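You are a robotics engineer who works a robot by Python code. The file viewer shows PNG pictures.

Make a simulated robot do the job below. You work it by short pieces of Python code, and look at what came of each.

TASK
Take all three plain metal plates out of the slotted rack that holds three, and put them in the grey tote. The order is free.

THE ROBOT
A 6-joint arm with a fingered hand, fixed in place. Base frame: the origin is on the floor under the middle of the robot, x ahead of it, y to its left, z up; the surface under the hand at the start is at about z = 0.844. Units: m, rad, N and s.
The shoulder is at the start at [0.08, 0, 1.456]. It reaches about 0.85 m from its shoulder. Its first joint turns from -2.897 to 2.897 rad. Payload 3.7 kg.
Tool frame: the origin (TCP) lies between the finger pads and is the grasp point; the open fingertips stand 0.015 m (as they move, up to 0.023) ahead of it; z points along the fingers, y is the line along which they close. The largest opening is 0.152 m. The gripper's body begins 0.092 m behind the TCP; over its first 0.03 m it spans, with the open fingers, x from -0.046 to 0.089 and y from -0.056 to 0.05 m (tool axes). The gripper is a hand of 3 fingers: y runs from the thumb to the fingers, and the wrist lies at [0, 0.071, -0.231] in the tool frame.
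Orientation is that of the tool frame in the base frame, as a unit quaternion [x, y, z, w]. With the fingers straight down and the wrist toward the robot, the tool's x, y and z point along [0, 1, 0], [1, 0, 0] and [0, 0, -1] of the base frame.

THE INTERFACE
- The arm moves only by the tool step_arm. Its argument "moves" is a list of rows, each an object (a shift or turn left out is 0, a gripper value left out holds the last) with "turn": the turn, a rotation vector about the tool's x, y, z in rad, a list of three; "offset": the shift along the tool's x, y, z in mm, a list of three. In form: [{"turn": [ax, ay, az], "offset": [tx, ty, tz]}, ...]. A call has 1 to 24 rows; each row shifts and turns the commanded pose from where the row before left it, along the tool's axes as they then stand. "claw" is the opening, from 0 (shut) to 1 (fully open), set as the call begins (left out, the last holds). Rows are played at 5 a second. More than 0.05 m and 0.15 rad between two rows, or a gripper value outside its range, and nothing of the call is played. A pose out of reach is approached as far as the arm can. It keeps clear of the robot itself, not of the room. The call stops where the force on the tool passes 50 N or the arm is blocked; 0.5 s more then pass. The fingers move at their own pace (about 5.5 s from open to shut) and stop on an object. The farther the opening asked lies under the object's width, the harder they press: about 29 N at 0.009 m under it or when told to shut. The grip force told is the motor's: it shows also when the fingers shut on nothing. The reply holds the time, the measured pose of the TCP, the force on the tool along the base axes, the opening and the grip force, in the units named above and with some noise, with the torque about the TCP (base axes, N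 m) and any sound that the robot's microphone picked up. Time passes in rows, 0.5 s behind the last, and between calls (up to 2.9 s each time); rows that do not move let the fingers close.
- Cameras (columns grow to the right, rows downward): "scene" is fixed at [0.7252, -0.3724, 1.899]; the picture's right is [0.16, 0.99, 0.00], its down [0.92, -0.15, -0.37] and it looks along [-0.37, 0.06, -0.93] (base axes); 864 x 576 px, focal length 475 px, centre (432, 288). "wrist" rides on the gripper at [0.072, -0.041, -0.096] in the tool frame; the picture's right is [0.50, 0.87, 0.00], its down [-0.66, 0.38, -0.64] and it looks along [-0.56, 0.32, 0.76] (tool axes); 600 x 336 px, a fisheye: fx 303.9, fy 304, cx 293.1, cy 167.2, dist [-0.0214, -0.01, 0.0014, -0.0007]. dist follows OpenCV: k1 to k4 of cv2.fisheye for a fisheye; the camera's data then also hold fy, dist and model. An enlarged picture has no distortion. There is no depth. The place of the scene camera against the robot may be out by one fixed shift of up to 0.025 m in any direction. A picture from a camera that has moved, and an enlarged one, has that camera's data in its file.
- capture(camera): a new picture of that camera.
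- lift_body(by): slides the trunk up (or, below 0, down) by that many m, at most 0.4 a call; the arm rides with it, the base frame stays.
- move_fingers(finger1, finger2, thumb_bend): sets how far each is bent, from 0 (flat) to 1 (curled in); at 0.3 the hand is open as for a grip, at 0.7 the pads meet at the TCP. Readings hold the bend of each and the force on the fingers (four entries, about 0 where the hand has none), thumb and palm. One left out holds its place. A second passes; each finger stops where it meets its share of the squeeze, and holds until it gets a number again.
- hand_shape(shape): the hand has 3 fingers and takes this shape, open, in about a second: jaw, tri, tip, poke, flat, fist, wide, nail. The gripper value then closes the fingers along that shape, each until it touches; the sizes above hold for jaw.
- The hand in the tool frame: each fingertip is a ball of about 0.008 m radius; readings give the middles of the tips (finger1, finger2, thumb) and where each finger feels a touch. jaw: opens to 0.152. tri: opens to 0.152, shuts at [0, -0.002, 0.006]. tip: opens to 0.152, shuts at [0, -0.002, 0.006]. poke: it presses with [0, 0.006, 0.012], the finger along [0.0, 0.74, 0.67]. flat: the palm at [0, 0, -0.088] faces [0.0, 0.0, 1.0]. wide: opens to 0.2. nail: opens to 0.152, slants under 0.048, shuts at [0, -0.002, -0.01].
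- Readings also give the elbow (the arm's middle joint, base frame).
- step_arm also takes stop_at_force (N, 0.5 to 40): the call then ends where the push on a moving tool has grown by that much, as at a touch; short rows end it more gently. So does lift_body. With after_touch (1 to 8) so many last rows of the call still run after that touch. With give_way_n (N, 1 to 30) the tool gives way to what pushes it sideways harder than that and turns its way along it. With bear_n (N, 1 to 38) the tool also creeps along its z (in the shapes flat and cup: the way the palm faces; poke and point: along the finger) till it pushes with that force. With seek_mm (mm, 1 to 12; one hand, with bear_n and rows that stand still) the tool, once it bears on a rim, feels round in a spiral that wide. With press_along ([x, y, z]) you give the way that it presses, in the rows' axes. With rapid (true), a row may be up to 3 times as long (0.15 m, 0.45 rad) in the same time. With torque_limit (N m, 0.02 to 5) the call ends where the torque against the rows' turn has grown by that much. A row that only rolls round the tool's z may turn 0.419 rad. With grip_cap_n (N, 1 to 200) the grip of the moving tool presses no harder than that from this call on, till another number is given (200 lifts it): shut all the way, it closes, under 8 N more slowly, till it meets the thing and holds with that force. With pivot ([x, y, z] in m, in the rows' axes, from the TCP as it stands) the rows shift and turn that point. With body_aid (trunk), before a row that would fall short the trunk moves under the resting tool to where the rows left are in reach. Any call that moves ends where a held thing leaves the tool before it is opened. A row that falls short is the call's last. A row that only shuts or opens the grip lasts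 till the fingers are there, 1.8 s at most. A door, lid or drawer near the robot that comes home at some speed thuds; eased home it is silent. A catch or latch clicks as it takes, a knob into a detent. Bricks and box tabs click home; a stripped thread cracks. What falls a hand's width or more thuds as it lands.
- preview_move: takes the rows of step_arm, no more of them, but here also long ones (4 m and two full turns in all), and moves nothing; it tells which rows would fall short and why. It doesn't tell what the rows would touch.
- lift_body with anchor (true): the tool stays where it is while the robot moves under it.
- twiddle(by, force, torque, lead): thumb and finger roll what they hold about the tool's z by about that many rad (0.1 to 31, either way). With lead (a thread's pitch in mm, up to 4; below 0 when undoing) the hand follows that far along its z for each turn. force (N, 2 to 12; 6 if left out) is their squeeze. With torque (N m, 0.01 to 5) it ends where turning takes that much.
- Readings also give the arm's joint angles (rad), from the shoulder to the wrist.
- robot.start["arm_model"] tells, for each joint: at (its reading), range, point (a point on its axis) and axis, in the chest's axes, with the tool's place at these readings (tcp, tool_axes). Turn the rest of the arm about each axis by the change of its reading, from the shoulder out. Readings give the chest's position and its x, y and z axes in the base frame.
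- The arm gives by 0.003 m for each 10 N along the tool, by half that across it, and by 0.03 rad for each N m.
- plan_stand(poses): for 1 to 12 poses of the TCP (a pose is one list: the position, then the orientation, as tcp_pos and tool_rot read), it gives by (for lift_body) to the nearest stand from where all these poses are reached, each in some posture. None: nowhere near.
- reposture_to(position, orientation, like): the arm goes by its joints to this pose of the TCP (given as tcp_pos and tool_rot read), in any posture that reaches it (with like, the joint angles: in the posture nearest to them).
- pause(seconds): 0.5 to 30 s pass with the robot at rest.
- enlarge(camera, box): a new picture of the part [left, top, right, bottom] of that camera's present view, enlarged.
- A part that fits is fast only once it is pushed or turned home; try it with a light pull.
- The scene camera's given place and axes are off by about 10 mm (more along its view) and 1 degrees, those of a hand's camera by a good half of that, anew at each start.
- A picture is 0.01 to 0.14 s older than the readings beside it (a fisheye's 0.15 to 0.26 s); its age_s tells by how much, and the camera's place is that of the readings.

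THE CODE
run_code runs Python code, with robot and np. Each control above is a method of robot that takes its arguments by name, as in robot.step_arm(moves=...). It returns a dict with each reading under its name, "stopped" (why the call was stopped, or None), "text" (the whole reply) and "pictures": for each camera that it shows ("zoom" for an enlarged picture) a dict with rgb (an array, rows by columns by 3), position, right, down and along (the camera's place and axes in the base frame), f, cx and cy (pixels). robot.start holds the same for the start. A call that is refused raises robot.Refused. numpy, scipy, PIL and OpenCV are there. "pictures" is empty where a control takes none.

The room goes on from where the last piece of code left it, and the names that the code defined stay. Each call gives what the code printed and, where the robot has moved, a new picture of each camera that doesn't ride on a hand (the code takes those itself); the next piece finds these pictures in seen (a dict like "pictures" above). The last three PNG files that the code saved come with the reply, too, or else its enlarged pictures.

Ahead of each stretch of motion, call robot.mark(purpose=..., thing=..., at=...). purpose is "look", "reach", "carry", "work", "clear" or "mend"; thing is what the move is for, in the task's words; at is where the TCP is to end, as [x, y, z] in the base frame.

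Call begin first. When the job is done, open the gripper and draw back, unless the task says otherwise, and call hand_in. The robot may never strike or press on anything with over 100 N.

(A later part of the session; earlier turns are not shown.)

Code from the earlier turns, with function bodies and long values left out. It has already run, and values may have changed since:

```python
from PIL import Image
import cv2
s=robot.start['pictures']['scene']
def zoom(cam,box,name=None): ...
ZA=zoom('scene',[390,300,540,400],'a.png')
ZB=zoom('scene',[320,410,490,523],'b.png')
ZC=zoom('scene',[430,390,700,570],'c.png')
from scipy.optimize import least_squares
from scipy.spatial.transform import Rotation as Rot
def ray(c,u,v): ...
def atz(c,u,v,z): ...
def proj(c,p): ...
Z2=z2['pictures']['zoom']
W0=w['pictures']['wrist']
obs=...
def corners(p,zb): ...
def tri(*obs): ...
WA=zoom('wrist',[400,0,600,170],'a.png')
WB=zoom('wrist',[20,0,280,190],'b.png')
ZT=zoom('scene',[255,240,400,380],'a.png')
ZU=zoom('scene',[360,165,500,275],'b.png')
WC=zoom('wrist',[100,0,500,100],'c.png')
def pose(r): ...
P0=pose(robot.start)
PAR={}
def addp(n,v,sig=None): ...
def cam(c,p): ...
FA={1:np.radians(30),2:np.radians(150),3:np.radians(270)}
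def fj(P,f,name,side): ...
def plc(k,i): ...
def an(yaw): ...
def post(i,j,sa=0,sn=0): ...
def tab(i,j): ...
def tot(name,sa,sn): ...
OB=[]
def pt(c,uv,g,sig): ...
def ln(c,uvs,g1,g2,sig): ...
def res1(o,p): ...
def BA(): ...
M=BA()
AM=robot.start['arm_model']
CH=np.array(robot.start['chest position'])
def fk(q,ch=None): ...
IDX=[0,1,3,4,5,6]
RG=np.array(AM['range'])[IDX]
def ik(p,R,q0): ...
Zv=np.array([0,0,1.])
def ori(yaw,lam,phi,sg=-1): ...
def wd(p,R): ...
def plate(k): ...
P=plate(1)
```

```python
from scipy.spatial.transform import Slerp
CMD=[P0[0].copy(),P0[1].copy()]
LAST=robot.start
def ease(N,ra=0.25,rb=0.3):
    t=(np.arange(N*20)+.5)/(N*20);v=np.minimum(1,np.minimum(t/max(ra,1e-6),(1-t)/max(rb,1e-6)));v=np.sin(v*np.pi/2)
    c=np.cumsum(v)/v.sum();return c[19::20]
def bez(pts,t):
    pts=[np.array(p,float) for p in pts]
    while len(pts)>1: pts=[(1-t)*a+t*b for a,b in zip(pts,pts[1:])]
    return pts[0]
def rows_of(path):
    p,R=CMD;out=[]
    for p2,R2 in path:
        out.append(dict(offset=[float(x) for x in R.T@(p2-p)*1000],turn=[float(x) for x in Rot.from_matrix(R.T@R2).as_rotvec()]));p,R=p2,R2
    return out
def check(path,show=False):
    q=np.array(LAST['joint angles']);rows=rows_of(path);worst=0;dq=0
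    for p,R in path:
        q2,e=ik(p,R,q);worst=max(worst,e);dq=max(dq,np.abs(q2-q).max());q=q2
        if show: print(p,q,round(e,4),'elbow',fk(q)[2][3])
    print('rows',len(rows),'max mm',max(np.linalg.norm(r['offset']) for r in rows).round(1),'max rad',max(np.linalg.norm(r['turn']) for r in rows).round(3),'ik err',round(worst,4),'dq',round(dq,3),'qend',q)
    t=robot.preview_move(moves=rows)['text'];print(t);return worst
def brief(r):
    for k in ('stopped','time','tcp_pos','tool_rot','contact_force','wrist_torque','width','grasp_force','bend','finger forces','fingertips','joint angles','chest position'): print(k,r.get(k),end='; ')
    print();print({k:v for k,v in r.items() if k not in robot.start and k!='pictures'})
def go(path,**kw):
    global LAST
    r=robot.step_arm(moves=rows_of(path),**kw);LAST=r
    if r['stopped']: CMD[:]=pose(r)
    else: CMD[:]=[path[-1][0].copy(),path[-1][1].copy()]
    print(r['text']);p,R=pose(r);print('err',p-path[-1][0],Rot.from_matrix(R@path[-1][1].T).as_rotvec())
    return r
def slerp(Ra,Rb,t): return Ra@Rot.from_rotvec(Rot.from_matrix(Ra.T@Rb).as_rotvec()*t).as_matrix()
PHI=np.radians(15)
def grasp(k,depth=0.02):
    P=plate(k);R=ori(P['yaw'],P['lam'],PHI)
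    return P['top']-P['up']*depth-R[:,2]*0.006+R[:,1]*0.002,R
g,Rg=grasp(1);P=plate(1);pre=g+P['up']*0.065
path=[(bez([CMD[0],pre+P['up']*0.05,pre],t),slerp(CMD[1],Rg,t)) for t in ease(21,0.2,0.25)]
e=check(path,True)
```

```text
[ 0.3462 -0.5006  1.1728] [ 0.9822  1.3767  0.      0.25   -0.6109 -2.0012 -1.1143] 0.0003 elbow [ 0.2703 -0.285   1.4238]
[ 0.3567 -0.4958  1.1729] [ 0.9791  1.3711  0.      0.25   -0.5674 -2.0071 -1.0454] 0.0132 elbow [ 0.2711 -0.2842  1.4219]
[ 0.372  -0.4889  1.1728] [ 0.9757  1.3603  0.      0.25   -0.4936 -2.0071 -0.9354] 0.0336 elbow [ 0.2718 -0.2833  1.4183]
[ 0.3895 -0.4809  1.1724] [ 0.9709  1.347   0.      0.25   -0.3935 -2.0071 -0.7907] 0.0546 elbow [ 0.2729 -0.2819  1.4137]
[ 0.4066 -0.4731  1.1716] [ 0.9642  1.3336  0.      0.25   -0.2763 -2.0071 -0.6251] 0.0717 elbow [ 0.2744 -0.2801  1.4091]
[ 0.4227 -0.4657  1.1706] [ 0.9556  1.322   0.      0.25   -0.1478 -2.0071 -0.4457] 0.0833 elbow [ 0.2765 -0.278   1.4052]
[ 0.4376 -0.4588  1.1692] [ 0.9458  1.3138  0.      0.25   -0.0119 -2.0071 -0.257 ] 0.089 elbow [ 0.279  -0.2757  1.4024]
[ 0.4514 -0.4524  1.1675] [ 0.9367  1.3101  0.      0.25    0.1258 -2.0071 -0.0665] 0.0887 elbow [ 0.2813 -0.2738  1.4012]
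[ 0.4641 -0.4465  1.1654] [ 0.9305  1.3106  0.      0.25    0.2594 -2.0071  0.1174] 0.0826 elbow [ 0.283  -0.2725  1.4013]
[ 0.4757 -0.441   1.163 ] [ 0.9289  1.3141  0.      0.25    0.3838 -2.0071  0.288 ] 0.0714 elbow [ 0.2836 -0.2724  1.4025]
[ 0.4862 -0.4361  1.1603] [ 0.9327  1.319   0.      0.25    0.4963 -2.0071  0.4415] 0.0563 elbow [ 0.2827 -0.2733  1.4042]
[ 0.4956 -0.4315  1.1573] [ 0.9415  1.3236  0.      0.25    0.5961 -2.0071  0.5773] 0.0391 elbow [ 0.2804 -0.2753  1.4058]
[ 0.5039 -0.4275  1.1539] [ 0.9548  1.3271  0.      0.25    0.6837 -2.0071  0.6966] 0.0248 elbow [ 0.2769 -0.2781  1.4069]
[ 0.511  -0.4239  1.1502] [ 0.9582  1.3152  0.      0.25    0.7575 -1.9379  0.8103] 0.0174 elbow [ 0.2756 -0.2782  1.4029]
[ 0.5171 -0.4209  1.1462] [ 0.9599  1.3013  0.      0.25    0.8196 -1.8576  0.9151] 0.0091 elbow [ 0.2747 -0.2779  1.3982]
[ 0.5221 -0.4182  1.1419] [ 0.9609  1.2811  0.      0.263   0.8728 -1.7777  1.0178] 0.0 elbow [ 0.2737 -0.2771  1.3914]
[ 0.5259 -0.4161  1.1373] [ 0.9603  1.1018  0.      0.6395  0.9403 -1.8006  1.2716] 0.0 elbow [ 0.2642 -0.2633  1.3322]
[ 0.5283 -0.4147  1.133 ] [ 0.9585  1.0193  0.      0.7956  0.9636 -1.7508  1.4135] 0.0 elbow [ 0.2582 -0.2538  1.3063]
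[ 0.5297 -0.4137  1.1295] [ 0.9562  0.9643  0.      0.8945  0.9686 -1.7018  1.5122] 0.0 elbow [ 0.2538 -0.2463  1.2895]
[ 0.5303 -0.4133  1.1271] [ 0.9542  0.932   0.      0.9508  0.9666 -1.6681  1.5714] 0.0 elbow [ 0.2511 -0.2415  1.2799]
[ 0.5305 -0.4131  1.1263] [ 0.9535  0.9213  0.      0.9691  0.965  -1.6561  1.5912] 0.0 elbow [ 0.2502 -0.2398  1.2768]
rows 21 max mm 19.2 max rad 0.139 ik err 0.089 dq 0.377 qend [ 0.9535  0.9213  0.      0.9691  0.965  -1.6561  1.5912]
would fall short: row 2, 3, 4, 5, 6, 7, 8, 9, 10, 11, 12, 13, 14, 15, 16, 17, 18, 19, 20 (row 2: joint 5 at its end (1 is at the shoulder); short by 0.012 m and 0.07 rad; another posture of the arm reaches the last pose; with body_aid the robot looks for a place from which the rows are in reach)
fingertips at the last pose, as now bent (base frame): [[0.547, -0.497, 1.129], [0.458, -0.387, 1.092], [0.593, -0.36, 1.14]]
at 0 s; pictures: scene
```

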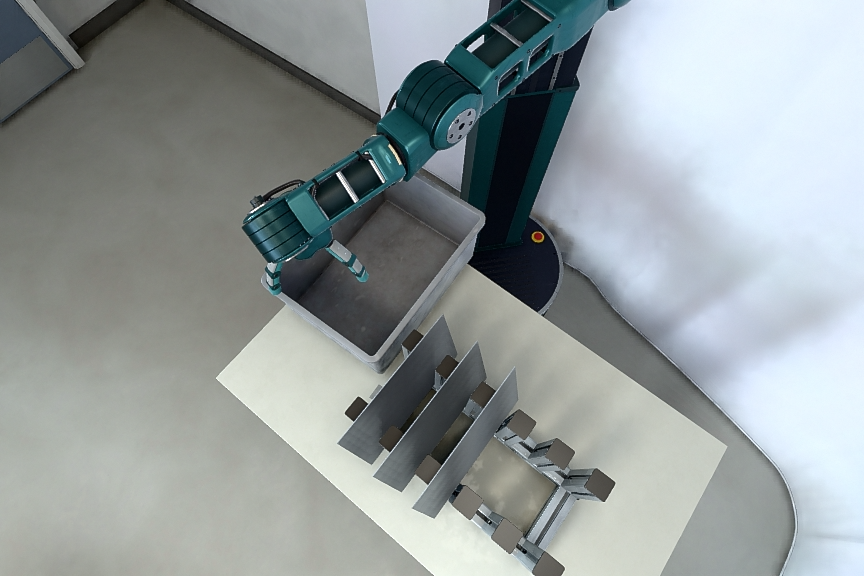

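```python
q0=np.array(robot.start['joint angles']);q0[5]=-2.006
qe,_=ik(pre,Rg,[0.95,0.92,0,0.97,0.96,-1.65,1.59])
for t in np.linspace(0,1,11):
    p,R,pts=fk(q0+(qe-q0)*t);print(round(t,1),p,R[:,2],R[:,1])
def tote_pt(ca,cn,z):
    x,y,yaw=M['tote'];a,n=an(yaw);return np.array([x,y,z])+a*ca+n*cn
ty=M['tote'][2];ZF=0.846
for sg in(-1,1):
  for k in (1,3):
    P=plate(k);q=qe if sg<0 else np.array([0.9,1,0,0.8,-0.9,-1.5,-1.5])
    keys=[(P['top']-P['up']*0.014,ori(P['yaw'],P['lam'],PHI,sg)),(P['b']-P['n']*0.019+Zv*0.37,ori(P['yaw'],0,PHI,sg)),
      (tote_pt(0,0.1,1.26),ori(ty,0,PHI,sg)),(tote_pt(0,0.08*sg,1.22),ori(ty,0,PHI,sg)),(tote_pt(0,0.11*sg,1.035),ori(ty,0,PHI,sg)),
      (tote_pt(0,0.0,0.99),ori(ty,-0.4*sg,PHI,sg)),(tote_pt(0,-0.06*sg,0.88),ori(ty,-0.2*sg,0,sg))]
    for p,R in keys:
        q,e=ik(p,R,q);pts=fk(q)[2];print(sg,k,p,q,round(e,3),'el',pts[3],'wr',pts[5])
```

```text
0.0 [ 0.3434 -0.505   1.1719] [-0.0006 -0.     -1.    ] [ 1.      0.0024 -0.0006]
0.1 [ 0.3795 -0.5199  1.1561] [ 0.1448 -0.1299 -0.9809] [ 0.9708 -0.1728  0.1662]
0.2 [ 0.4114 -0.5318  1.1468] [ 0.2535 -0.2498 -0.9345] [ 0.8771 -0.3482  0.331 ]
0.3 [ 0.4376 -0.5399  1.1417] [ 0.3198 -0.3527 -0.8794] [ 0.7183 -0.515   0.4678]
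0.4 [ 0.4581 -0.543   1.1383] [ 0.3464 -0.431  -0.8332] [ 0.5047 -0.6631  0.5528]
0.5 [ 0.4738 -0.54    1.1348] [ 0.3429 -0.4767 -0.8095] [ 0.2552 -0.782   0.5686]
0.6 [ 0.4862 -0.53    1.1304] [ 0.3237 -0.4823 -0.814 ] [-0.0054 -0.8612  0.5082]
0.7 [ 0.4971 -0.5123  1.1254] [ 0.3045 -0.442  -0.8437] [-0.251  -0.8917  0.3765]
0.8 [ 0.5079 -0.4865  1.1214] [ 0.2983 -0.3525 -0.887 ] [-0.4594 -0.8676  0.1903]
0.9 [ 0.5192 -0.4531  1.1208] [ 0.3119 -0.2149 -0.9255] [-0.6159 -0.7875 -0.0247]
1.0 [ 0.5305 -0.4131  1.1263] [ 0.3446 -0.0354 -0.9381] [-0.7162 -0.6559 -0.2383]
-1 1 [ 0.5443 -0.4025  1.0639] [ 0.9219  0.8946  0.      0.7876  0.9563 -1.5112  1.4384] 0.0 el [ 0.2547 -0.2304  1.269 ] wr [ 0.4142 -0.4407  1.2633]
-1 1 [ 0.563  -0.3855  1.2534] [ 0.7834  1.129   0.      1.112   0.7205 -1.8561  1.8704] 0.0 el [ 0.3098 -0.2291  1.341 ] wr [ 0.4705 -0.3892  1.4761]
-1 1 [ 0.3318 -0.3341  1.26  ] [ 1.1733  0.6013  0.      2.0709  1.2026 -2.0071  2.1128] 0.114 el [ 0.1665 -0.2055  1.1936] wr [ 0.2244 -0.3434  1.4112]
-1 1 [ 0.2047 -0.4616  1.22  ] [ 1.4684  0.7324  0.      1.5538  1.043  -2.0071  1.5581] 0.129 el [ 0.1066 -0.2538  1.2249] wr [ 0.1291 -0.4731  1.3702]
-1 1 [ 0.1836 -0.4828  1.035 ] [ 1.5315  0.6696  0.      1.1391  0.7586 -2.0071  1.0224] 0.032 el [ 0.09   -0.24    1.2094] wr [ 0.1003 -0.5023  1.2371]
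-1 1 [ 0.2612 -0.4049  0.99  ] [ 1.1536  0.284   0.      1.7486  0.3885 -1.9266  1.2186] 0.0 el [ 0.133  -0.119   1.1374] wr [ 0.2342 -0.3475  1.2227]
-1 1 [ 0.3036 -0.3624  0.88  ] [ 1.0712  0.4141  0.      1.1497  0.4805 -1.7007  1.3136] 0.0 el [ 0.1618 -0.1496  1.1569] wr [ 0.287  -0.3791  1.1201]
-1 3 [ 0.6616 -0.2938  1.0639] [ 0.6332  0.9395  0.      0.6935  0.9048 -1.2517  1.5726] 0.0 el [ 0.3194 -0.1761  1.2821] wr [ 0.5316 -0.332   1.2635]
-1 3 [ 0.6801 -0.2768  1.2534] [ 0.5042  1.2403  0.      0.8457  0.578  -1.5938  1.9622] 0.0 el [ 0.3732 -0.1623  1.3776] wr [ 0.5877 -0.2806  1.4761]
-1 3 [ 0.3318 -0.3341  1.26  ] [ 1.1733  0.6013  0.      2.0709  1.2026 -2.0071  2.1128] 0.114 el [ 0.1665 -0.2055  1.1936] wr [ 0.2244 -0.3434  1.4112]
-1 3 [ 0.2047 -0.4616  1.22  ] [ 1.4684  0.7324  0.      1.5538  1.043  -2.0071  1.5581] 0.129 el [ 0.1066 -0.2538  1.2249] wr [ 0.1291 -0.4731  1.3702]
-1 3 [ 0.1836 -0.4828  1.035 ] [ 1.5315  0.6696  0.      1.1391  0.7586 -2.0071  1.0224] 0.032 el [ 0.09   -0.24    1.2094] wr [ 0.1003 -0.5023  1.2371]
-1 3 [ 0.2612 -0.4049  0.99  ] [ 1.1536  0.284   0.      1.7486  0.3885 -1.9266  1.2186] 0.0 el [ 0.133  -0.119   1.1374] wr [ 0.2342 -0.3475  1.2227]
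-1 3 [ 0.3036 -0.3624  0.88  ] [ 1.0712  0.4141  0.      1.1497  0.4805 -1.7007  1.3136] 0.0 el [ 0.1618 -0.1496  1.1569] wr [ 0.287  -0.3791  1.1201]
1 1 [ 0.5443 -0.4025  1.0639] [ 0.6736  0.9221  0.      0.8576 -0.4938 -1.6283 -1.3601] 0.0 el [ 0.3097 -0.1837  1.277 ] wr [ 0.5155 -0.3479  1.297 ]
1 1 [ 0.563  -0.3855  1.2534] [ 0.5349  1.2188  0.      0.8967 -0.8145 -1.9616 -1.566 ] 0.0 el [ 0.3666 -0.1703  1.3705] wr [ 0.5748 -0.2936  1.4761]
1 1 [ 0.3318 -0.3341  1.26  ] [ 0.705   0.5989  0.      2.1359 -1.0283 -2.0071 -2.2657] 0.089 el [ 0.2492 -0.1443  1.1931] wr [ 0.3525 -0.2322  1.4196]
1 1 [ 0.3177 -0.3483  1.22  ] [ 0.7914  0.5255  0.      2.1351 -0.9013 -2.0071 -2.2015] 0.066 el [ 0.2222 -0.1442  1.1775] wr [ 0.3291 -0.2524  1.3933]
1 1 [ 0.3389 -0.327   1.035 ] [ 0.7215  0.2576  0.      1.9334 -0.7557 -1.8775 -1.7683] 0.0 el [ 0.1713 -0.0807  1.1341] wr [ 0.3465 -0.2347  1.2577]
1 1 [ 0.2612 -0.4049  0.99  ] [ 1.2554  0.333   0.      1.6727 -0.1827 -1.6786 -1.9535] 0.0 el [ 0.1255 -0.1384  1.1441] wr [ 0.2037 -0.378   1.2227]
1 1 [ 0.2189 -0.4474  0.88  ] [ 1.2251  0.5156  0.      0.976  -0.4656 -1.2947 -1.9281] 0.0 el [ 0.148  -0.1879  1.1756] wr [ 0.2354 -0.4307  1.12  ]
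1 3 [ 0.6616 -0.2938  1.0639] [ 0.4081  1.2009  0.      0.25   -0.5157 -1.4468 -0.9621] 0.012 el [ 0.3843 -0.1321  1.3645] wr [ 0.6189 -0.2336  1.2985]
1 3 [ 0.6801 -0.2768  1.2534] [ 0.2931  1.4937  0.      0.25   -0.7424 -1.8093 -1.0999] 0.025 el [ 0.409  -0.0999  1.4639] wr [ 0.6615 -0.1761  1.4745]
1 3 [ 0.3318 -0.3341  1.26  ] [ 0.705   0.5989  0.      2.1359 -1.0283 -2.0071 -2.2657] 0.089 el [ 0.2492 -0.1443  1.1931] wr [ 0.3525 -0.2322  1.4196]
1 3 [ 0.3177 -0.3483  1.22  ] [ 0.7914  0.5255  0.      2.1351 -0.9013 -2.0071 -2.2015] 0.066 el [ 0.2222 -0.1442  1.1775] wr [ 0.3291 -0.2524  1.3933]
1 3 [ 0.3389 -0.327   1.035 ] [ 0.7215  0.2576  0.      1.9334 -0.7557 -1.8775 -1.7683] 0.0 el [ 0.1713 -0.0807  1.1341] wr [ 0.3465 -0.2347  1.2577]
1 3 [ 0.2612 -0.4049  0.99  ] [ 1.2554  0.333   0.      1.6727 -0.1827 -1.6786 -1.9535] 0.0 el [ 0.1255 -0.1384  1.1441] wr [ 0.2037 -0.378   1.2227]
1 3 [ 0.2189 -0.4474  0.88  ] [ 1.2251  0.5156  0.      0.976  -0.4656 -1.2947 -1.9281] 0.0 el [ 0.148  -0.1879  1.1756] wr [ 0.2354 -0.4307  1.12  ]
at 0 s; pictures: none, as the robot has not moved
```

```python
RG0=RG.copy()
RG[4,0]=-2.8;RG[2,1]=2.9
for ph in (25,30,35,40,45):
  for lam in (0,-0.12,-0.24):
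    q=np.array([0.7,0.8,0,1.5,-0.7,-1.7,-1.8]);out=[]
    for ca,cn,z in [(0.15,0.17,1.245),(0.08,0.1,1.245),(0.02,0.1,1.23),(0.015,0.06,1.23),(0.01,0.06,1.2),(0.0,0.1,1.15),(0,0.115,1.035)]:
        q,e=ik(tote_pt(ca,cn,z),ori(ty,lam,np.radians(ph),1),q);out.append('%.2f/%.2f/%.2f'%(q[3],q[5],fk(q)[2][3][2]))
    print(ph,lam,out,fk(q)[2][3])
RG[:]=RG0
ta,tn=an(ty)
for k in(1,2,3):
    d=plate(k)['b']-tote_pt(0,0,0);print(k,d@ta,d@tn)
for j in (0,1):
    d=post(0,j)(M)-tote_pt(0,0,0);print('post',d@ta,d@tn)
```

```text
25 0 ['1.61/-2.01/1.27', '1.98/-2.11/1.23', '2.23/-2.19/1.20', '2.25/-2.17/1.20', '2.25/-2.11/1.18', '2.25/-2.04/1.15', '2.04/-1.75/1.12'] [ 0.1438 -0.054   1.1222]
25 -0.12 ['1.62/-2.06/1.27', '1.98/-2.18/1.23', '2.23/-2.27/1.20', '2.23/-2.25/1.20', '2.24/-2.19/1.18', '2.26/-2.11/1.15', '2.06/-1.77/1.12'] [ 0.141  -0.0605  1.1228]
25 -0.24 ['1.64/-2.11/1.27', '1.97/-2.24/1.24', '2.22/-2.35/1.21', '2.21/-2.33/1.21', '2.23/-2.25/1.19', '2.26/-2.16/1.15', '2.07/-1.79/1.12'] [ 0.1376 -0.0673  1.1235]
30 0 ['1.70/-1.97/1.25', '2.05/-2.07/1.22', '2.30/-2.14/1.19', '2.31/-2.13/1.19', '2.32/-2.06/1.17', '2.31/-1.98/1.14', '2.08/-1.67/1.12'] [ 0.1285 -0.0407  1.1178]
30 -0.12 ['1.72/-2.03/1.25', '2.05/-2.14/1.22', '2.30/-2.23/1.19', '2.30/-2.21/1.19', '2.31/-2.14/1.17', '2.32/-2.04/1.14', '2.10/-1.69/1.12'] [ 0.1267 -0.046   1.1182]
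30 -0.24 ['1.73/-2.07/1.25', '2.05/-2.20/1.22', '2.29/-2.31/1.19', '2.28/-2.28/1.20', '2.29/-2.21/1.18', '2.32/-2.10/1.15', '2.11/-1.71/1.12'] [ 0.1245 -0.0518  1.1187]
35 0 ['1.78/-1.93/1.24', '2.12/-2.02/1.20', '2.36/-2.09/1.18', '2.38/-2.07/1.17', '2.38/-2.00/1.16', '2.36/-1.90/1.13', '2.11/-1.59/1.11'] [ 0.1129 -0.0274  1.1146]
35 -0.12 ['1.80/-1.98/1.24', '2.13/-2.09/1.21', '2.36/-2.18/1.18', '2.37/-2.16/1.18', '2.37/-2.08/1.16', '2.37/-1.97/1.13', '2.13/-1.60/1.11'] [ 0.112  -0.0313  1.1149]
35 -0.24 ['1.81/-2.03/1.24', '2.12/-2.16/1.21', '2.36/-2.25/1.18', '2.35/-2.23/1.18', '2.35/-2.15/1.16', '2.37/-2.02/1.14', '2.14/-1.62/1.12'] [ 0.1111 -0.0359  1.1152]
40 0 ['1.85/-1.87/1.22', '2.19/-1.96/1.19', '2.42/-2.03/1.16', '2.43/-2.01/1.16', '2.42/-1.92/1.15', '2.39/-1.82/1.13', '2.13/-1.49/1.11'] [ 0.0972 -0.0144  1.1128]
40 -0.12 ['1.87/-1.93/1.22', '2.19/-2.04/1.19', '2.42/-2.11/1.17', '2.42/-2.10/1.17', '2.42/-2.00/1.15', '2.41/-1.88/1.13', '2.15/-1.50/1.11'] [ 0.0973 -0.0169  1.1129]
40 -0.24 ['1.88/-1.98/1.23', '2.18/-2.10/1.20', '2.42/-2.19/1.17', '2.41/-2.17/1.17', '2.41/-2.07/1.15', '2.41/-1.93/1.13', '2.16/-1.52/1.11'] [ 0.0975 -0.02    1.113 ]
45 0 ['1.91/-1.81/1.21', '2.24/-1.89/1.18', '2.46/-1.95/1.15', '2.48/-1.93/1.15', '2.46/-1.83/1.14', '2.42/-1.72/1.12', '2.13/-1.39/1.11'] [ 0.0821 -0.002   1.1121]
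45 -0.12 ['1.93/-1.87/1.21', '2.24/-1.97/1.18', '2.47/-2.04/1.16', '2.47/-2.02/1.16', '2.46/-1.91/1.14', '2.44/-1.78/1.12', '2.16/-1.40/1.11'] [ 0.0829 -0.003   1.1121]
45 -0.24 ['1.94/-1.92/1.21', '2.24/-2.03/1.18', '2.47/-2.11/1.16', '2.46/-2.09/1.16', '2.45/-1.98/1.14', '2.44/-1.83/1.12', '2.17/-1.41/1.11'] [ 0.0841 -0.0048  1.1121]
1 0.2008493476061507 0.2457944170923769
2 0.20647372039427692 0.3255707695415952
3 0.2071289079639648 0.40546212065338827
post 0.12006659117447217 0.18963010063277147
post 0.27991730323296954 0.18218705442660846
at 0 s; pictures: none, as the robot has not moved
```

```python
RG[4,0]=-2.8;RG[2,1]=2.9
for sg in (1,-1):
 for ph in (15,25,30,35,45):
  for dy in ((0,15,25,35) if sg>0 else (0,-20,-40)):
    q=np.array([0.7,0.8,0,1.5,-0.7*sg,-1.7,-1.8*sg]);out=[]
    for ca,cn,z in [(0.08,0.1,1.24),(0.02,0.06,1.225),(0.02,0.0,1.225),(0.02,-0.06,1.225),(0.015,0.06,1.19),(0.015,0.0,1.19)]:
        q,e=ik(tote_pt(ca,cn,z),ori(ty+np.radians(dy),0,np.radians(ph),sg),q);out.append('%.2f/%.2f'%(q[3],q[5]))
    print(sg,ph,dy,out,fk(q)[2][3])
RG[:]=RG0
ZR=zoom('scene',[380,0,680,280],'a.png')
```

```text
1 15 0 ['1.80/-2.16', '2.07/-2.21', '2.03/-2.15', '1.95/-2.08', '2.08/-2.16', '2.04/-2.09'] [ 0.1994 -0.1934  1.1973]
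1 15 15 ['1.88/-2.10', '2.13/-2.17', '2.08/-2.11', '1.99/-2.03', '2.14/-2.09', '2.09/-2.03'] [ 0.1858 -0.1956  1.193 ]
1 15 25 ['1.91/-2.06', '2.15/-2.14', '2.09/-2.08', '1.99/-2.00', '2.16/-2.06', '2.10/-2.00'] [ 0.1766 -0.1986  1.1918]
1 15 35 ['1.93/-2.03', '2.16/-2.12', '2.09/-2.06', '1.98/-1.98', '2.17/-2.03', '2.10/-1.97'] [ 0.1678 -0.2027  1.1919]
1 25 0 ['1.98/-2.10', '2.22/-2.15', '2.18/-2.09', '2.10/-2.02', '2.23/-2.08', '2.19/-2.01'] [ 0.1812 -0.1737  1.1765]
1 25 15 ['2.04/-2.04', '2.27/-2.11', '2.21/-2.05', '2.10/-1.97', '2.27/-2.02', '2.21/-1.95'] [ 0.1639 -0.1796  1.1745]
1 25 25 ['2.06/-2.01', '2.28/-2.08', '2.20/-2.02', '2.08/-1.94', '2.28/-1.98', '2.20/-1.92'] [ 0.1531 -0.1854  1.1752]
1 25 35 ['2.06/-1.98', '2.26/-2.06', '2.17/-1.99', '2.04/-1.91', '2.26/-1.95', '2.17/-1.90'] [ 0.1433 -0.1924  1.1775]
1 30 0 ['2.05/-2.06', '2.29/-2.11', '2.25/-2.05', '2.16/-1.97', '2.29/-2.02', '2.25/-1.96'] [ 0.1712 -0.1617  1.166 ]
1 30 15 ['2.11/-2.00', '2.33/-2.07', '2.26/-2.00', '2.15/-1.92', '2.33/-1.96', '2.26/-1.90'] [ 0.1526 -0.1692  1.165 ]
1 30 25 ['2.12/-1.97', '2.33/-2.04', '2.24/-1.98', '2.12/-1.89', '2.33/-1.93', '2.24/-1.87'] [ 0.1413 -0.1762  1.1666]
1 30 35 ['2.11/-1.94', '2.30/-2.01', '2.20/-1.95', '2.06/-1.87', '2.30/-1.90', '2.20/-1.84'] [ 0.1314 -0.1847  1.17  ]
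1 35 0 ['2.12/-2.01', '2.35/-2.05', '2.31/-1.99', '2.22/-1.92', '2.35/-1.96', '2.30/-1.89'] [ 0.1606 -0.148   1.1558]
1 35 15 ['2.18/-1.95', '2.38/-2.01', '2.31/-1.95', '2.20/-1.87', '2.38/-1.89', '2.30/-1.83'] [ 0.1413 -0.1568  1.1557]
1 35 25 ['2.18/-1.92', '2.37/-1.98', '2.28/-1.92', '2.15/-1.84', '2.36/-1.86', '2.27/-1.80'] [ 0.1299 -0.1652  1.1581]
1 35 35 ['2.16/-1.89', '2.33/-1.95', '2.23/-1.89', '2.08/-1.81', '2.33/-1.83', '2.22/-1.78'] [ 0.1202 -0.1755  1.1625]
1 45 0 ['2.24/-1.88', '2.45/-1.90', '2.41/-1.84', '2.31/-1.77', '2.43/-1.79', '2.38/-1.72'] [ 0.1381 -0.115   1.1368]
1 45 15 ['2.28/-1.82', '2.47/-1.85', '2.38/-1.79', '2.26/-1.72', '2.44/-1.71', '2.36/-1.66'] [ 0.1199 -0.1263  1.1383]
1 45 25 ['2.27/-1.78', '2.44/-1.82', '2.33/-1.76', '2.19/-1.69', '2.41/-1.68', '2.31/-1.64'] [ 0.1097 -0.1381  1.1421]
1 45 35 ['2.23/-1.74', '2.38/-1.79', '2.25/-1.74', '2.09/-1.68', '2.35/-1.66', '2.23/-1.63'] [ 0.1011 -0.1527  1.1482]
-1 15 0 ['1.71/-2.24', '1.91/-2.34', '1.78/-2.37', '1.61/-2.39', '1.92/-2.31', '1.79/-2.34'] [ 0.138  -0.2458  1.222 ]
-1 15 -20 ['1.84/-2.13', '2.04/-2.24', '1.92/-2.24', '1.77/-2.24', '2.05/-2.19', '1.93/-2.20'] [ 0.1405 -0.2306  1.2076]
-1 15 -40 ['1.92/-2.06', '2.13/-2.17', '2.03/-2.15', '1.89/-2.13', '2.14/-2.10', '2.04/-2.09'] [ 0.1496 -0.2166  1.1975]
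-1 25 0 ['1.88/-2.17', '2.06/-2.26', '1.93/-2.29', '1.75/-2.31', '2.06/-2.23', '1.93/-2.26'] [ 0.1218 -0.2263  1.1999]
-1 25 -20 ['2.01/-2.07', '2.20/-2.17', '2.08/-2.17', '1.93/-2.17', '2.20/-2.11', '2.08/-2.12'] [ 0.1302 -0.2066  1.1852]
-1 25 -40 ['2.06/-2.00', '2.27/-2.11', '2.18/-2.09', '2.06/-2.07', '2.27/-2.02', '2.18/-2.02'] [ 0.1462 -0.1901  1.1767]
-1 30 0 ['1.96/-2.12', '2.12/-2.21', '1.99/-2.24', '1.82/-2.26', '2.12/-2.18', '1.99/-2.21'] [ 0.1139 -0.2147  1.189 ]
-1 30 -20 ['2.08/-2.03', '2.27/-2.12', '2.15/-2.12', '2.00/-2.12', '2.26/-2.05', '2.15/-2.07'] [ 0.1247 -0.1926  1.1741]
-1 30 -40 ['2.12/-1.96', '2.33/-2.07', '2.25/-2.05', '2.13/-2.02', '2.33/-1.97', '2.25/-1.96'] [ 0.1434 -0.1748  1.1662]
-1 35 0 ['2.03/-2.07', '2.18/-2.16', '2.04/-2.18', '1.87/-2.21', '2.17/-2.12', '2.04/-2.16'] [ 0.1064 -0.2019  1.1784]
-1 35 -20 ['2.15/-1.98', '2.33/-2.07', '2.22/-2.07', '2.07/-2.07', '2.32/-1.99', '2.21/-2.01'] [ 0.1191 -0.1769  1.1633]
-1 35 -40 ['2.18/-1.91', '2.38/-2.01', '2.31/-1.99', '2.19/-1.97', '2.38/-1.90', '2.30/-1.90'] [ 0.1398 -0.1578  1.1559]
-1 45 0 ['2.14/-1.95', '2.27/-2.03', '2.13/-2.07', '1.95/-2.10', '2.25/-1.99', '2.11/-2.04'] [ 0.0933 -0.1726  1.1584]
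-1 45 -20 ['2.26/-1.85', '2.43/-1.93', '2.32/-1.94', '2.17/-1.94', '2.40/-1.83', '2.30/-1.86'] [ 0.108  -0.1407  1.1431]
-1 45 -40 ['2.27/-1.77', '2.47/-1.85', '2.41/-1.85', '2.30/-1.83', '2.45/-1.72', '2.38/-1.73'] [ 0.1293 -0.1192  1.1369]
at 0 s; pictures: a.png
```

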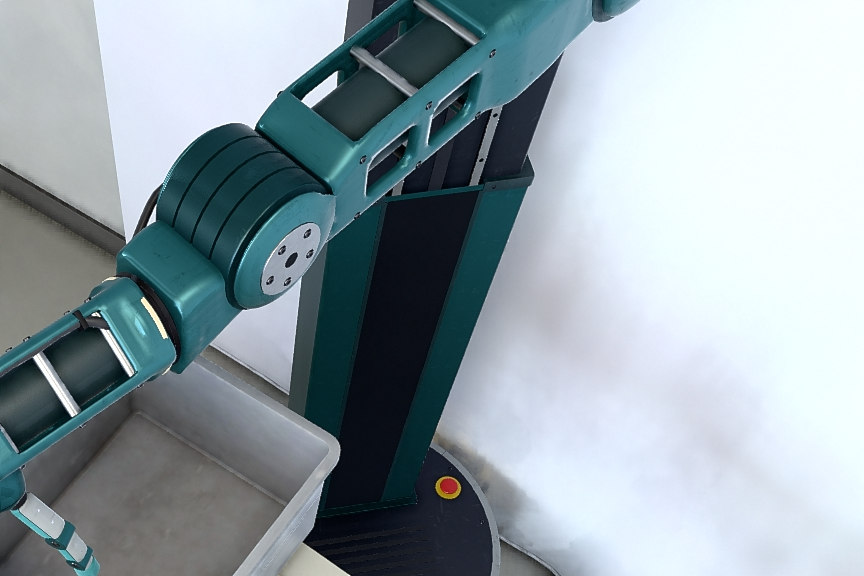

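```python
PHI=np.radians(38)
def grasp(k,depth=0.025):
    P=plate(k);R=ori(P['yaw'],P['lam'],PHI,1)
    return P['top']-P['up']*depth-R[:,2]*0.007+R[:,1]*0.004,R
g,Rg=grasp(1);P=plate(1);pre=g+P['up']*0.072-P['a']*0.025
path=[(bez([CMD[0],pre+P['up']*0.045-P['a']*0.015,pre],t),slerp(CMD[1],Rg,t)) for t in ease(15,0.25,0.35)]
e=check(path,False)
pv=robot.preview_move(moves=rows_of(path))['text']
if e<0.002 and 'would fall short' not in pv:
    robot.mark(purpose='reach',thing='plain metal plate nearest the tote',at=g.tolist())
    r=go(path,claw=0.36)
    P1=pose(r)
    W1=robot.capture(camera='wrist')['pictures']['wrist'];Image.fromarray(cv2.resize(W1['rgb'],None,fx=2,fy=2,interpolation=cv2.INTER_CUBIC)).save('a.png')
```

```text
rows 15 max mm 27.2 max rad 0.081 ik err 0.0395 dq 0.244 qend [ 0.6396  0.5854  0.      1.6445 -0.6039 -1.7301 -1.3184]
would fall short: row 2, 3, 4, 5, 6, 7, 8, 9, 10, 11, 12, 13 (row 2: joint 5 at its end (1 is at the shoulder); short by 0.019 m and 0.052 rad; another posture of the arm reaches the last pose; with body_aid the robot looks for a place from which the rows are in reach)
fingertips at the last pose, as now bent (base frame): [[0.518, -0.315, 1.091], [0.58, -0.414, 1.178], [0.459, -0.447, 1.104]]
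at 0 s; pictures: scene
```

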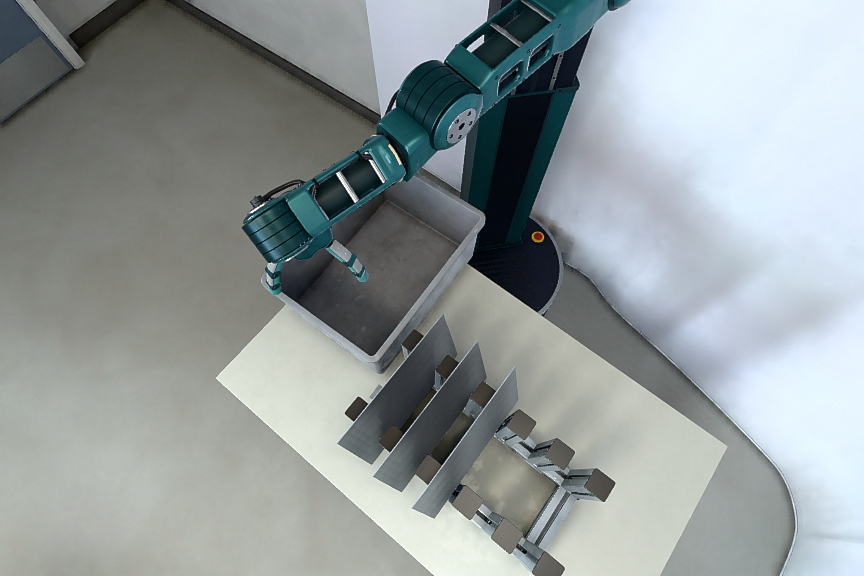

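```python
q0=np.array(AM['at']);
qe,_=ik(pre,Rg,[0.64,0.58,0,1.64,-0.6,-1.73,-1.3])
def tips(p,R,r): 
    zt=np.interp(r,[0.008,0.025,0.045,0.065,0.084],[0.006,0.012,0.015,0.012,0.006])
    return np.array([p+R@[r*np.cos(FA[f]),r*np.sin(FA[f]),zt] for f in (1,2,3)])
for t in np.linspace(0,1,11):
    q=q0+(qe-q0)*t;p,R,pts=fk(q);T=tips(p,R,0.084-0.04*t)
    print(round(t,1),p,q[5].round(3),[(round((x-P['top'])@P['n'],3),round(x[2]-P['top'][2],3)) for x in T])
print(pre)
```

```text
0.0 [ 0.3429 -0.5044  1.1723] -2.01 [(np.float64(-0.134), np.float64(0.089)), (np.float64(-0.232), np.float64(0.089)), (np.float64(-0.276), np.float64(0.089))]
0.1 [ 0.3689 -0.5063  1.159 ] -1.982 [(np.float64(-0.122), np.float64(0.072)), (np.float64(-0.208), np.float64(0.08)), (np.float64(-0.258), np.float64(0.071))]
0.2 [ 0.3937 -0.5048  1.1474] -1.954 [(np.float64(-0.108), np.float64(0.057)), (np.float64(-0.184), np.float64(0.072)), (np.float64(-0.239), np.float64(0.055))]
0.3 [ 0.4171 -0.5     1.1378] -1.926 [(np.float64(-0.093), np.float64(0.044)), (np.float64(-0.158), np.float64(0.066)), (np.float64(-0.218), np.float64(0.042))]
0.4 [ 0.4386 -0.4921  1.1301] -1.898 [(np.float64(-0.077), np.float64(0.033)), (np.float64(-0.132), np.float64(0.061)), (np.float64(-0.195), np.float64(0.032))]
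0.5 [ 0.4581 -0.4812  1.1245] -1.87 [(np.float64(-0.061), np.float64(0.025)), (np.float64(-0.107), np.float64(0.058)), (np.float64(-0.171), np.float64(0.024))]
0.6 [ 0.4753 -0.4675  1.121 ] -1.842 [(np.float64(-0.044), np.float64(0.019)), (np.float64(-0.081), np.float64(0.056)), (np.float64(-0.147), np.float64(0.02))]
0.7 [ 0.4898 -0.4511  1.1198] -1.814 [(np.float64(-0.027), np.float64(0.016)), (np.float64(-0.057), np.float64(0.057)), (np.float64(-0.122), np.float64(0.018))]
0.8 [ 0.5015 -0.4324  1.1207] -1.786 [(np.float64(-0.011), np.float64(0.016)), (np.float64(-0.033), np.float64(0.059)), (np.float64(-0.097), np.float64(0.02))]
0.9 [ 0.5102 -0.4116  1.1239] -1.758 [(np.float64(0.006), np.float64(0.018)), (np.float64(-0.011), np.float64(0.063)), (np.float64(-0.072), np.float64(0.023))]
1.0 [ 0.5157 -0.389   1.1294] -1.73 [(np.float64(0.021), np.float64(0.023)), (np.float64(0.01), np.float64(0.069)), (np.float64(-0.049), np.float64(0.03))]
[ 0.5157 -0.389   1.1294]
at 0 s; pictures: none, as the robot has not moved
```

```python
q0=np.array(LAST['joint angles']);q0[5]=-2.004
ts=np.linspace(0,1,13)[1:-1]
def qpath(x,t):
    d1=np.zeros(7);d2=np.zeros(7);d1[IDX]=x[:6];d2[IDX]=x[6:]
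    return bez([q0,q0+(qe-q0)/3+d1,q0+2*(qe-q0)/3+d2,qe],t)
def f(x):
    out=[0.01*x]
    for t in ts:
        q=qpath(x,t);p,R,_=fk(q)
        out+= [p-bez([CMD[0],(CMD[0]+pre)/2+Zv*0.012,pre],t),0.03*Rot.from_matrix(R@slerp(CMD[1],Rg,t).T).as_rotvec(),[2*max(0,-2.0+0.1*t-q[5])]]
    return np.concatenate(out)
x=least_squares(f,np.zeros(12)).x
path=[fk(qpath(x,t))[:2] for t in ease(15,0.25,0.35)];path=[(p,Rot.from_matrix(R).as_matrix()) for p,R in path];path[-1]=(pre,Rg)
ok=True
for i,(p,R) in enumerate(path):
    T=tips(p,R,0.084-0.0025*i);c=(T[:,2]-P['top'][2]).min();print(p,R[:,2],round(c,3));ok&=c>0.018
e=check(path,False)
pv=robot.preview_move(moves=rows_of(path))['text']
if ok and e<0.002 and 'would fall short' not in pv:
    robot.mark(purpose='reach',thing='plain metal plate nearest the tote',at=g.tolist())
    r=go(path,claw=0.36)
    P1=pose(r)
    W1=robot.capture(camera='wrist')['pictures']['wrist'];Image.fromarray(cv2.resize(W1['rgb'],None,fx=2,fy=2,interpolation=cv2.INTER_CUBIC)).save('a.png')
```

```text
[ 0.3473 -0.5036  1.1716] [-0.0084  0.0035 -1.    ] 0.088
[ 0.357  -0.4984  1.1711] [-0.0332  0.0088 -0.9994] 0.085
[ 0.3697 -0.4906  1.1698] [-0.0611 -0.0048 -0.9981] 0.081
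[ 0.3836 -0.4811  1.1672] [-0.0677 -0.0431 -0.9968] 0.078
[ 0.3976 -0.471   1.1633] [-0.0423 -0.0967 -0.9944] 0.07
[ 0.412  -0.4606  1.1588] [ 0.0122 -0.1566 -0.9876] 0.06
[ 0.4266 -0.4502  1.1544] [ 0.0888 -0.2165 -0.9722] 0.051
[ 0.4413 -0.4397  1.1509] [ 0.1784 -0.2707 -0.946 ] 0.044
[ 0.4559 -0.4293  1.1484] [ 0.2719 -0.3147 -0.9094] 0.039
[ 0.4704 -0.4191  1.1463] [ 0.3613 -0.345  -0.8663] 0.036
[ 0.4844 -0.4094  1.1437] [ 0.4384 -0.3586 -0.8241] 0.033
[ 0.497  -0.4009  1.1398] [ 0.4955 -0.3564 -0.7921] 0.03
[ 0.5071 -0.3944  1.1351] [ 0.5312 -0.3445 -0.774 ] 0.026
[ 0.5135 -0.3904  1.131 ] [ 0.5491 -0.3323 -0.7668] 0.022
[ 0.5157 -0.389   1.1294] [ 0.5543 -0.3272 -0.7653] 0.021
rows 15 max mm 18.5 max rad 0.153 ik err 0.0 dq 0.171 qend [ 0.6396  0.5854  0.      1.6445 -0.6039 -1.7301 -1.3184]
every row is in reach
fingertips at the last pose, as now bent (base frame): [[0.518, -0.315, 1.091], [0.58, -0.414, 1.178], [0.459, -0.447, 1.104]]
Traceback (most recent call last):
  File "code14", line 22, in <module>
    r=go(path,claw=0.36)
  File "code8", line 29, in go
    r=robot.step_arm(moves=rows_of(path),**kw);LAST=r
Refused: row 3 steps farther than a row can; nothing moved
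at 0 s; pictures: scene
```

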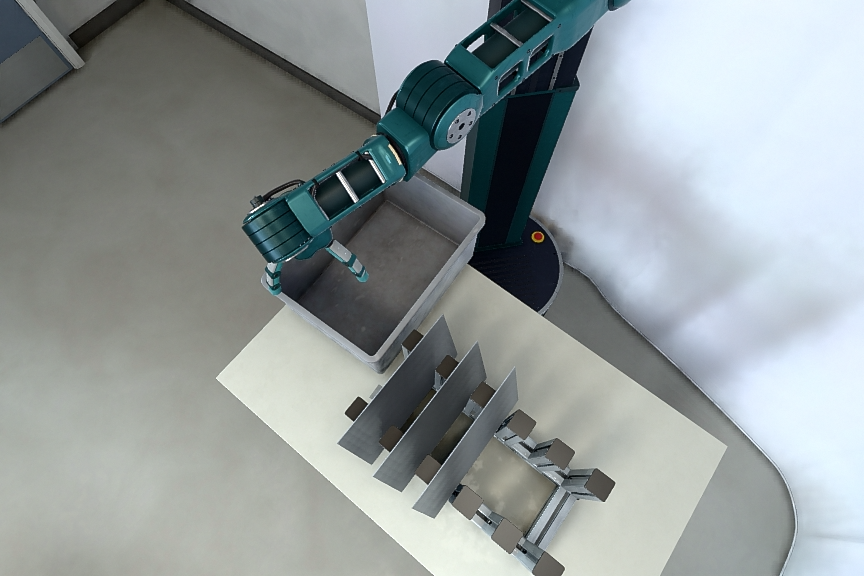

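```python
path=[fk(qpath(x,t))[:2] for t in ease(16,0.35,0.3)];path=[(p,Rot.from_matrix(R).as_matrix()) for p,R in path];path[-1]=(pre,Rg)
e=check(path,False)
robot.mark(purpose='reach',thing='plain metal plate nearest the tote',at=g.tolist())
r=go(path,claw=0.36)
P1=pose(r)
def wcap(name=None):
    r=robot.capture(camera='wrist');W=r['pictures']['wrist'];W['pose']=pose(r if 'tcp_pos' in r else LAST)
    if name: Image.fromarray(cv2.resize(W['rgb'],None,fx=2,fy=2,interpolation=cv2.INTER_CUBIC)).save(name)
    print(r['text'])
    return W
W1=wcap('a.png')
```

```text
rows 16 max mm 17.8 max rad 0.128 ik err 0.0 dq 0.156 qend [ 0.6396  0.5854  0.      1.6445 -0.6039 -1.7301 -1.3184]
every row is in reach
fingertips at the last pose, as now bent (base frame): [[0.518, -0.315, 1.091], [0.58, -0.414, 1.178], [0.459, -0.447, 1.104]]
time: 3.6
tcp_pos: [0.5171, -0.3909, 1.128]
tool_rot: [0.414, 0.844, -0.027, 0.34]
contact_force: [-0.2, 0.5, -0.1]
wrist_torque: [0.04, -0.01, 0.01]
width: 0.0551
grasp_force: 0.0
shape: jaw
bend: [0.56, 0.56, 0.55]
finger forces: [0.0, 0.0, 0.1, 0.0, 0.0, 0.1]
fingertips: [[0.0302, 0.0183, 0.006], [-0.0307, 0.0173, 0.0057], [-0.0004, -0.0359, 0.0056]]
joint angles: [0.642, 0.592, 0.0, 1.63, -0.602, -1.723, -1.318]
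elbow: [0.2568, -0.1317, 1.1945]
joints allow a turn about the tool's z of: [0.524, -1.571]
trunk travel left (down, up): [-0.816, 0.024]
chest position: [0.0016, -0.0001, 1.4552]
chest axes: [[1.0, 0.0, 0.0], [0.0, 1.0, 0.0002], [0.0, -0.0002, 1.0]]
err [ 0.0014 -0.0019 -0.0014] [ 0.0003  0.0035 -0.0001]
taken
at 4 s; pictures: scene, a.png
```

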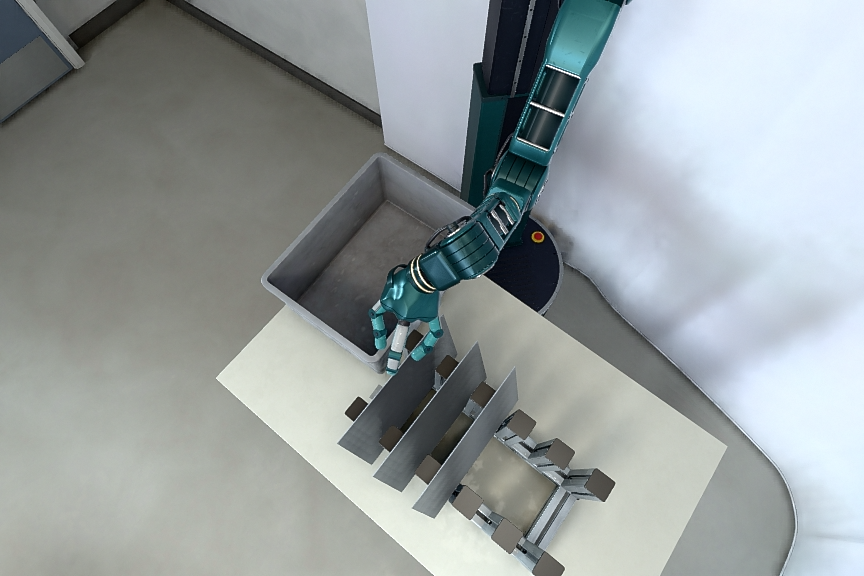

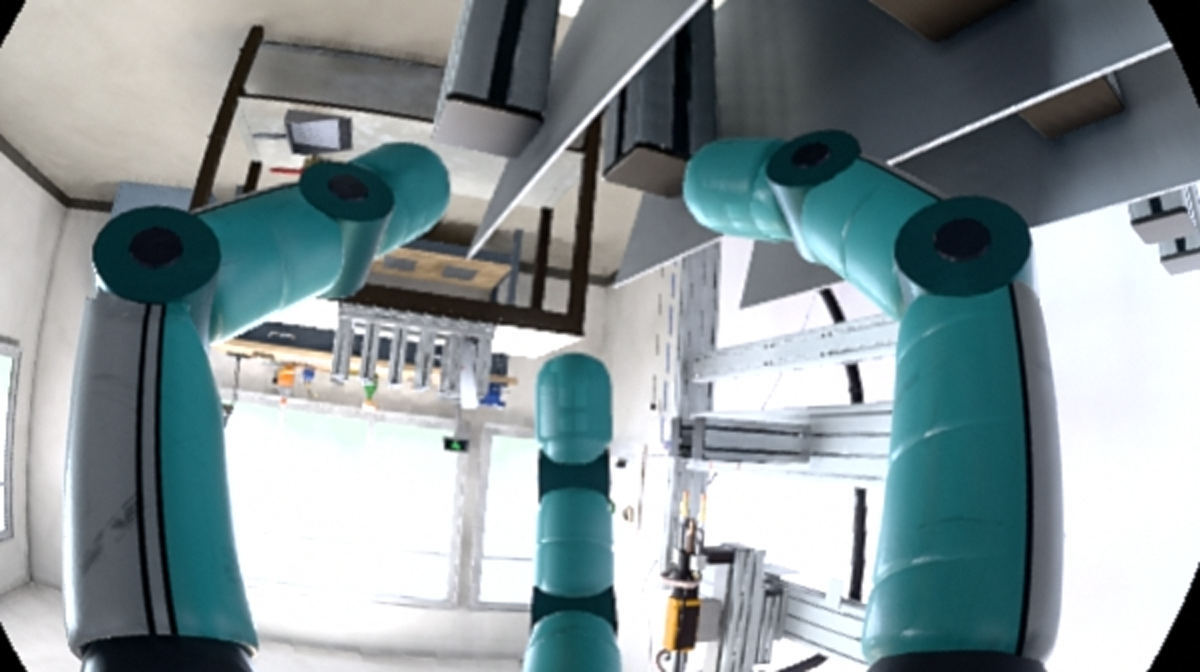

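```python
WD=zoom('wrist',[170,0,430,200],'a.png');WD['pose']=P1
ZH=zoom('scene',[345,280,480,385],'b.png')
ZV=zoom('scene',[245,140,470,330],'c.png')
print(WD['position'],P1[0]+P1[1]@[0.072,-0.041,-0.096],W0['position'],P0[0]+P0[1]@[0.072,-0.041,-0.096])
for k in(1,2,3): print(proj(cam(WD,M),plc(k,2)(M)),proj(cam(W1,M),plc(k,2)(M))*2)
for t in LAST['fingertips']: print(proj(cam(ZH,M),P1[0]+P1[1]@t),proj(cam(WD,M),P1[0]+P1[1]@t))
for nm in('tin','tout','tfl'): print(nm,[proj(cam(ZV,M),tot(nm,a_,-1)(M)) for a_ in(-1,1)])
```

```text
[ 0.4029 -0.3379  1.1501] [ 0.4041 -0.3374  1.1491] [ 0.3023 -0.4317  1.2688] [ 0.3015 -0.4307  1.2692]
[166.3033 389.6947] [466.7966 260.2483]
[307.3618 418.3131] [614.1019 289.3102]
[427.533  440.3401] [738.1713 313.07  ]
[449.3453 413.1632] [422.6945 326.0254]
[318.0389 489.2025] [270.0872 513.195 ]
[257.9651 356.6161] [108.9456 326.7961]
tin [array([498.1455,  44.0681]), array([151.4351, 422.6153])]
tout [array([495.5242,  26.9804]), array([127.5998, 426.1703])]
tfl [array([519.7638, 181.4844]), array([234.0768, 509.3267])]
at 4 s; pictures: a.png, b.png, c.png
```

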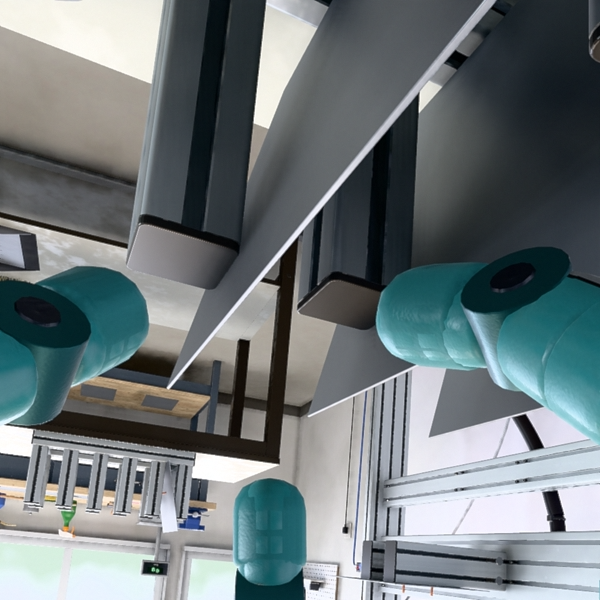

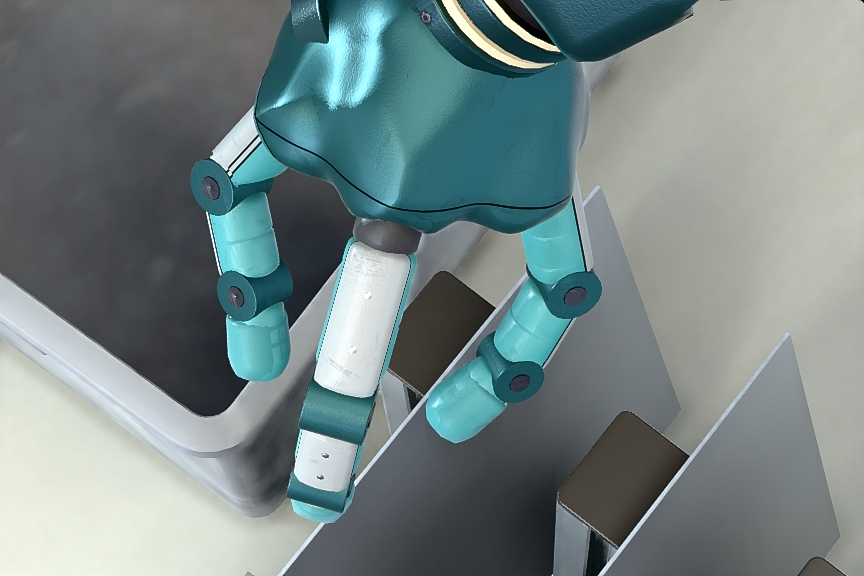

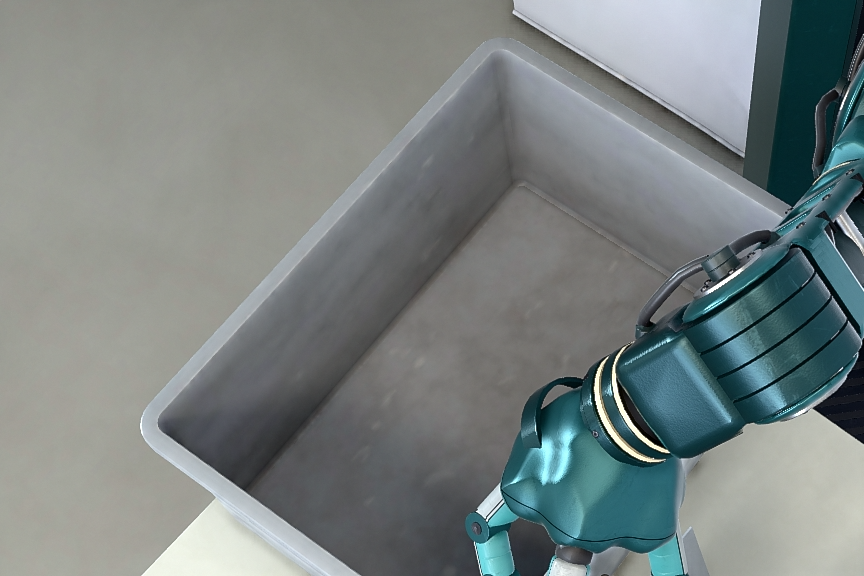

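```python
addp('pip1',[0.06,-0.045,0.009],[.02,.02,.001]);addp('dip1',[0.047,-0.015,0.009],[.02,.02,.001]);addp('tip1',[0.0355,0.006],[.001,.003])
pt(WD,(168,388),plc(1,2),2);pt(WD,(308,417),plc(2,2),2);pt(WD,(429,437),plc(3,2),2)
ln(WD,[(489,2),(306,221)],plc(1,0),plc(1,2),3)
pt(WD,(37,311),fj(P1,3,'dip1',1),3);pt(WD,(512,276),fj(P1,1,'dip1',-1),3)
pt(W1,(155/2,247/2),fj(P1,3,'pip1',1),3);pt(W1,(962/2,239/2),fj(P1,1,'pip1',-1),3)
pt(WD,(101,315),fj(P1,3,'tip1',0),6);pt(WD,(427,315),fj(P1,1,'tip1',0),6);pt(WD,(270,514),fj(P1,2,'tip1',0),6)
pt(ZH,(210,188),fj(P1,3,'pip1',-1),3);pt(ZH,(235,296),fj(P1,3,'dip1',-1),3);pt(ZH,(575,295),fj(P1,1,'pip1',1),3);pt(ZH,(519,382),fj(P1,1,'dip1',1),3)
pt(ZH,(258,351),fj(P1,3,'tip1',0),5);pt(ZH,(456,413),fj(P1,1,'tip1',0),5);pt(ZH,(322,494),fj(P1,2,'tip1',0),5)
ln(ZV,[(163,412),(486,58)],tot('tin',-1,-1),tot('tin',1,-1),2);ln(ZV,[(146,408),(478,47)],tot('tout',-1,-1),tot('tout',1,-1),2)
M=BA()
g,Rg=grasp(1);P=plate(1);print(g,P['top'])
```

```text
sp [-0.0095  0.0045  0.0072] +- [0.0022 0.0021 0.0026]
sr [ 0.0024 -0.0025 -0.0051] +- [0.0023 0.0025 0.0027]
wp [-0.0095  0.0095 -0.0021] +- [0.0006 0.0004 0.0012]
wr [-0.0002 -0.0011  0.0085] +- [0.0025 0.0024 0.0027]
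pip [ 0.0693 -0.0491  0.0087] +- [0.0005 0.0013 0.0007]
dip [ 0.0803 -0.0173  0.0089] +- [0.0005 0.0016 0.0007]
tip [0.0845 0.0064] +- [0.001  0.0018]
pl1 [ 0.5755 -0.3744 -0.8299 -0.2361] +- [0.001  0.0008 0.003  0.004 ]
pl2 [ 0.6358 -0.322  -0.8288 -0.236 ] +- [0.0012 0.0009 0.0031 0.004 ]
pl3 [ 0.6926 -0.266  -0.8292 -0.2355] +- [0.0015 0.0011 0.0033 0.0045]
LH [0.2884 0.1993] +- [0.001  0.0016]
zb [0.8839] +- [0.0022]
zt [0.8432] +- [0.0034]
table [ 0.4322 -0.8081 -0.8317  0.5742  0.9665] +- [0.0017 0.0021 0.0034 0.0028 0.0047]
rack [ 0.4795 -0.3566 -0.8312  0.0797  0.1595  0.0388  1.0404] +- [0.0008 0.0007 0.0032 0.0003 0.0009 0.0008 0.0017]
tote [ 0.2608 -0.4059 -0.7851] +- [0.0008 0.0008 0.0032]
tin [0.187  0.1377] +- [0.0008 0.0006]
tout [0.1981 0.1487] +- [0.0011 0.0009]
tfl [0.1823 0.133 ] +- [0.0021 0.0023]
zrim [1.0245] +- [0.0017]
pip1 [ 0.0617 -0.0461  0.0093] +- [0.001  0.0015 0.001 ]
dip1 [ 0.0484 -0.014   0.0087] +- [0.0011 0.0017 0.001 ]
tip1 [0.0368 0.0054] +- [0.0006 0.0013]
cost 45.93063348211809 193
big 83 p [ 37. 311.] [-12.1237 -13.777 ]
big 84 p [512. 276.] [-8.4337 17.0229]
big 85 p [ 77.5 123.5] [6.1861 1.658 ]
big 86 p [481.  119.5] [6.4309 1.0034]
big 91 p [235. 296.] [-10.0136   1.3562]
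[ 0.5445 -0.397   1.0596] [ 0.5411 -0.4059  1.0776]
at 4 s; pictures: none, as the robot has not moved
```

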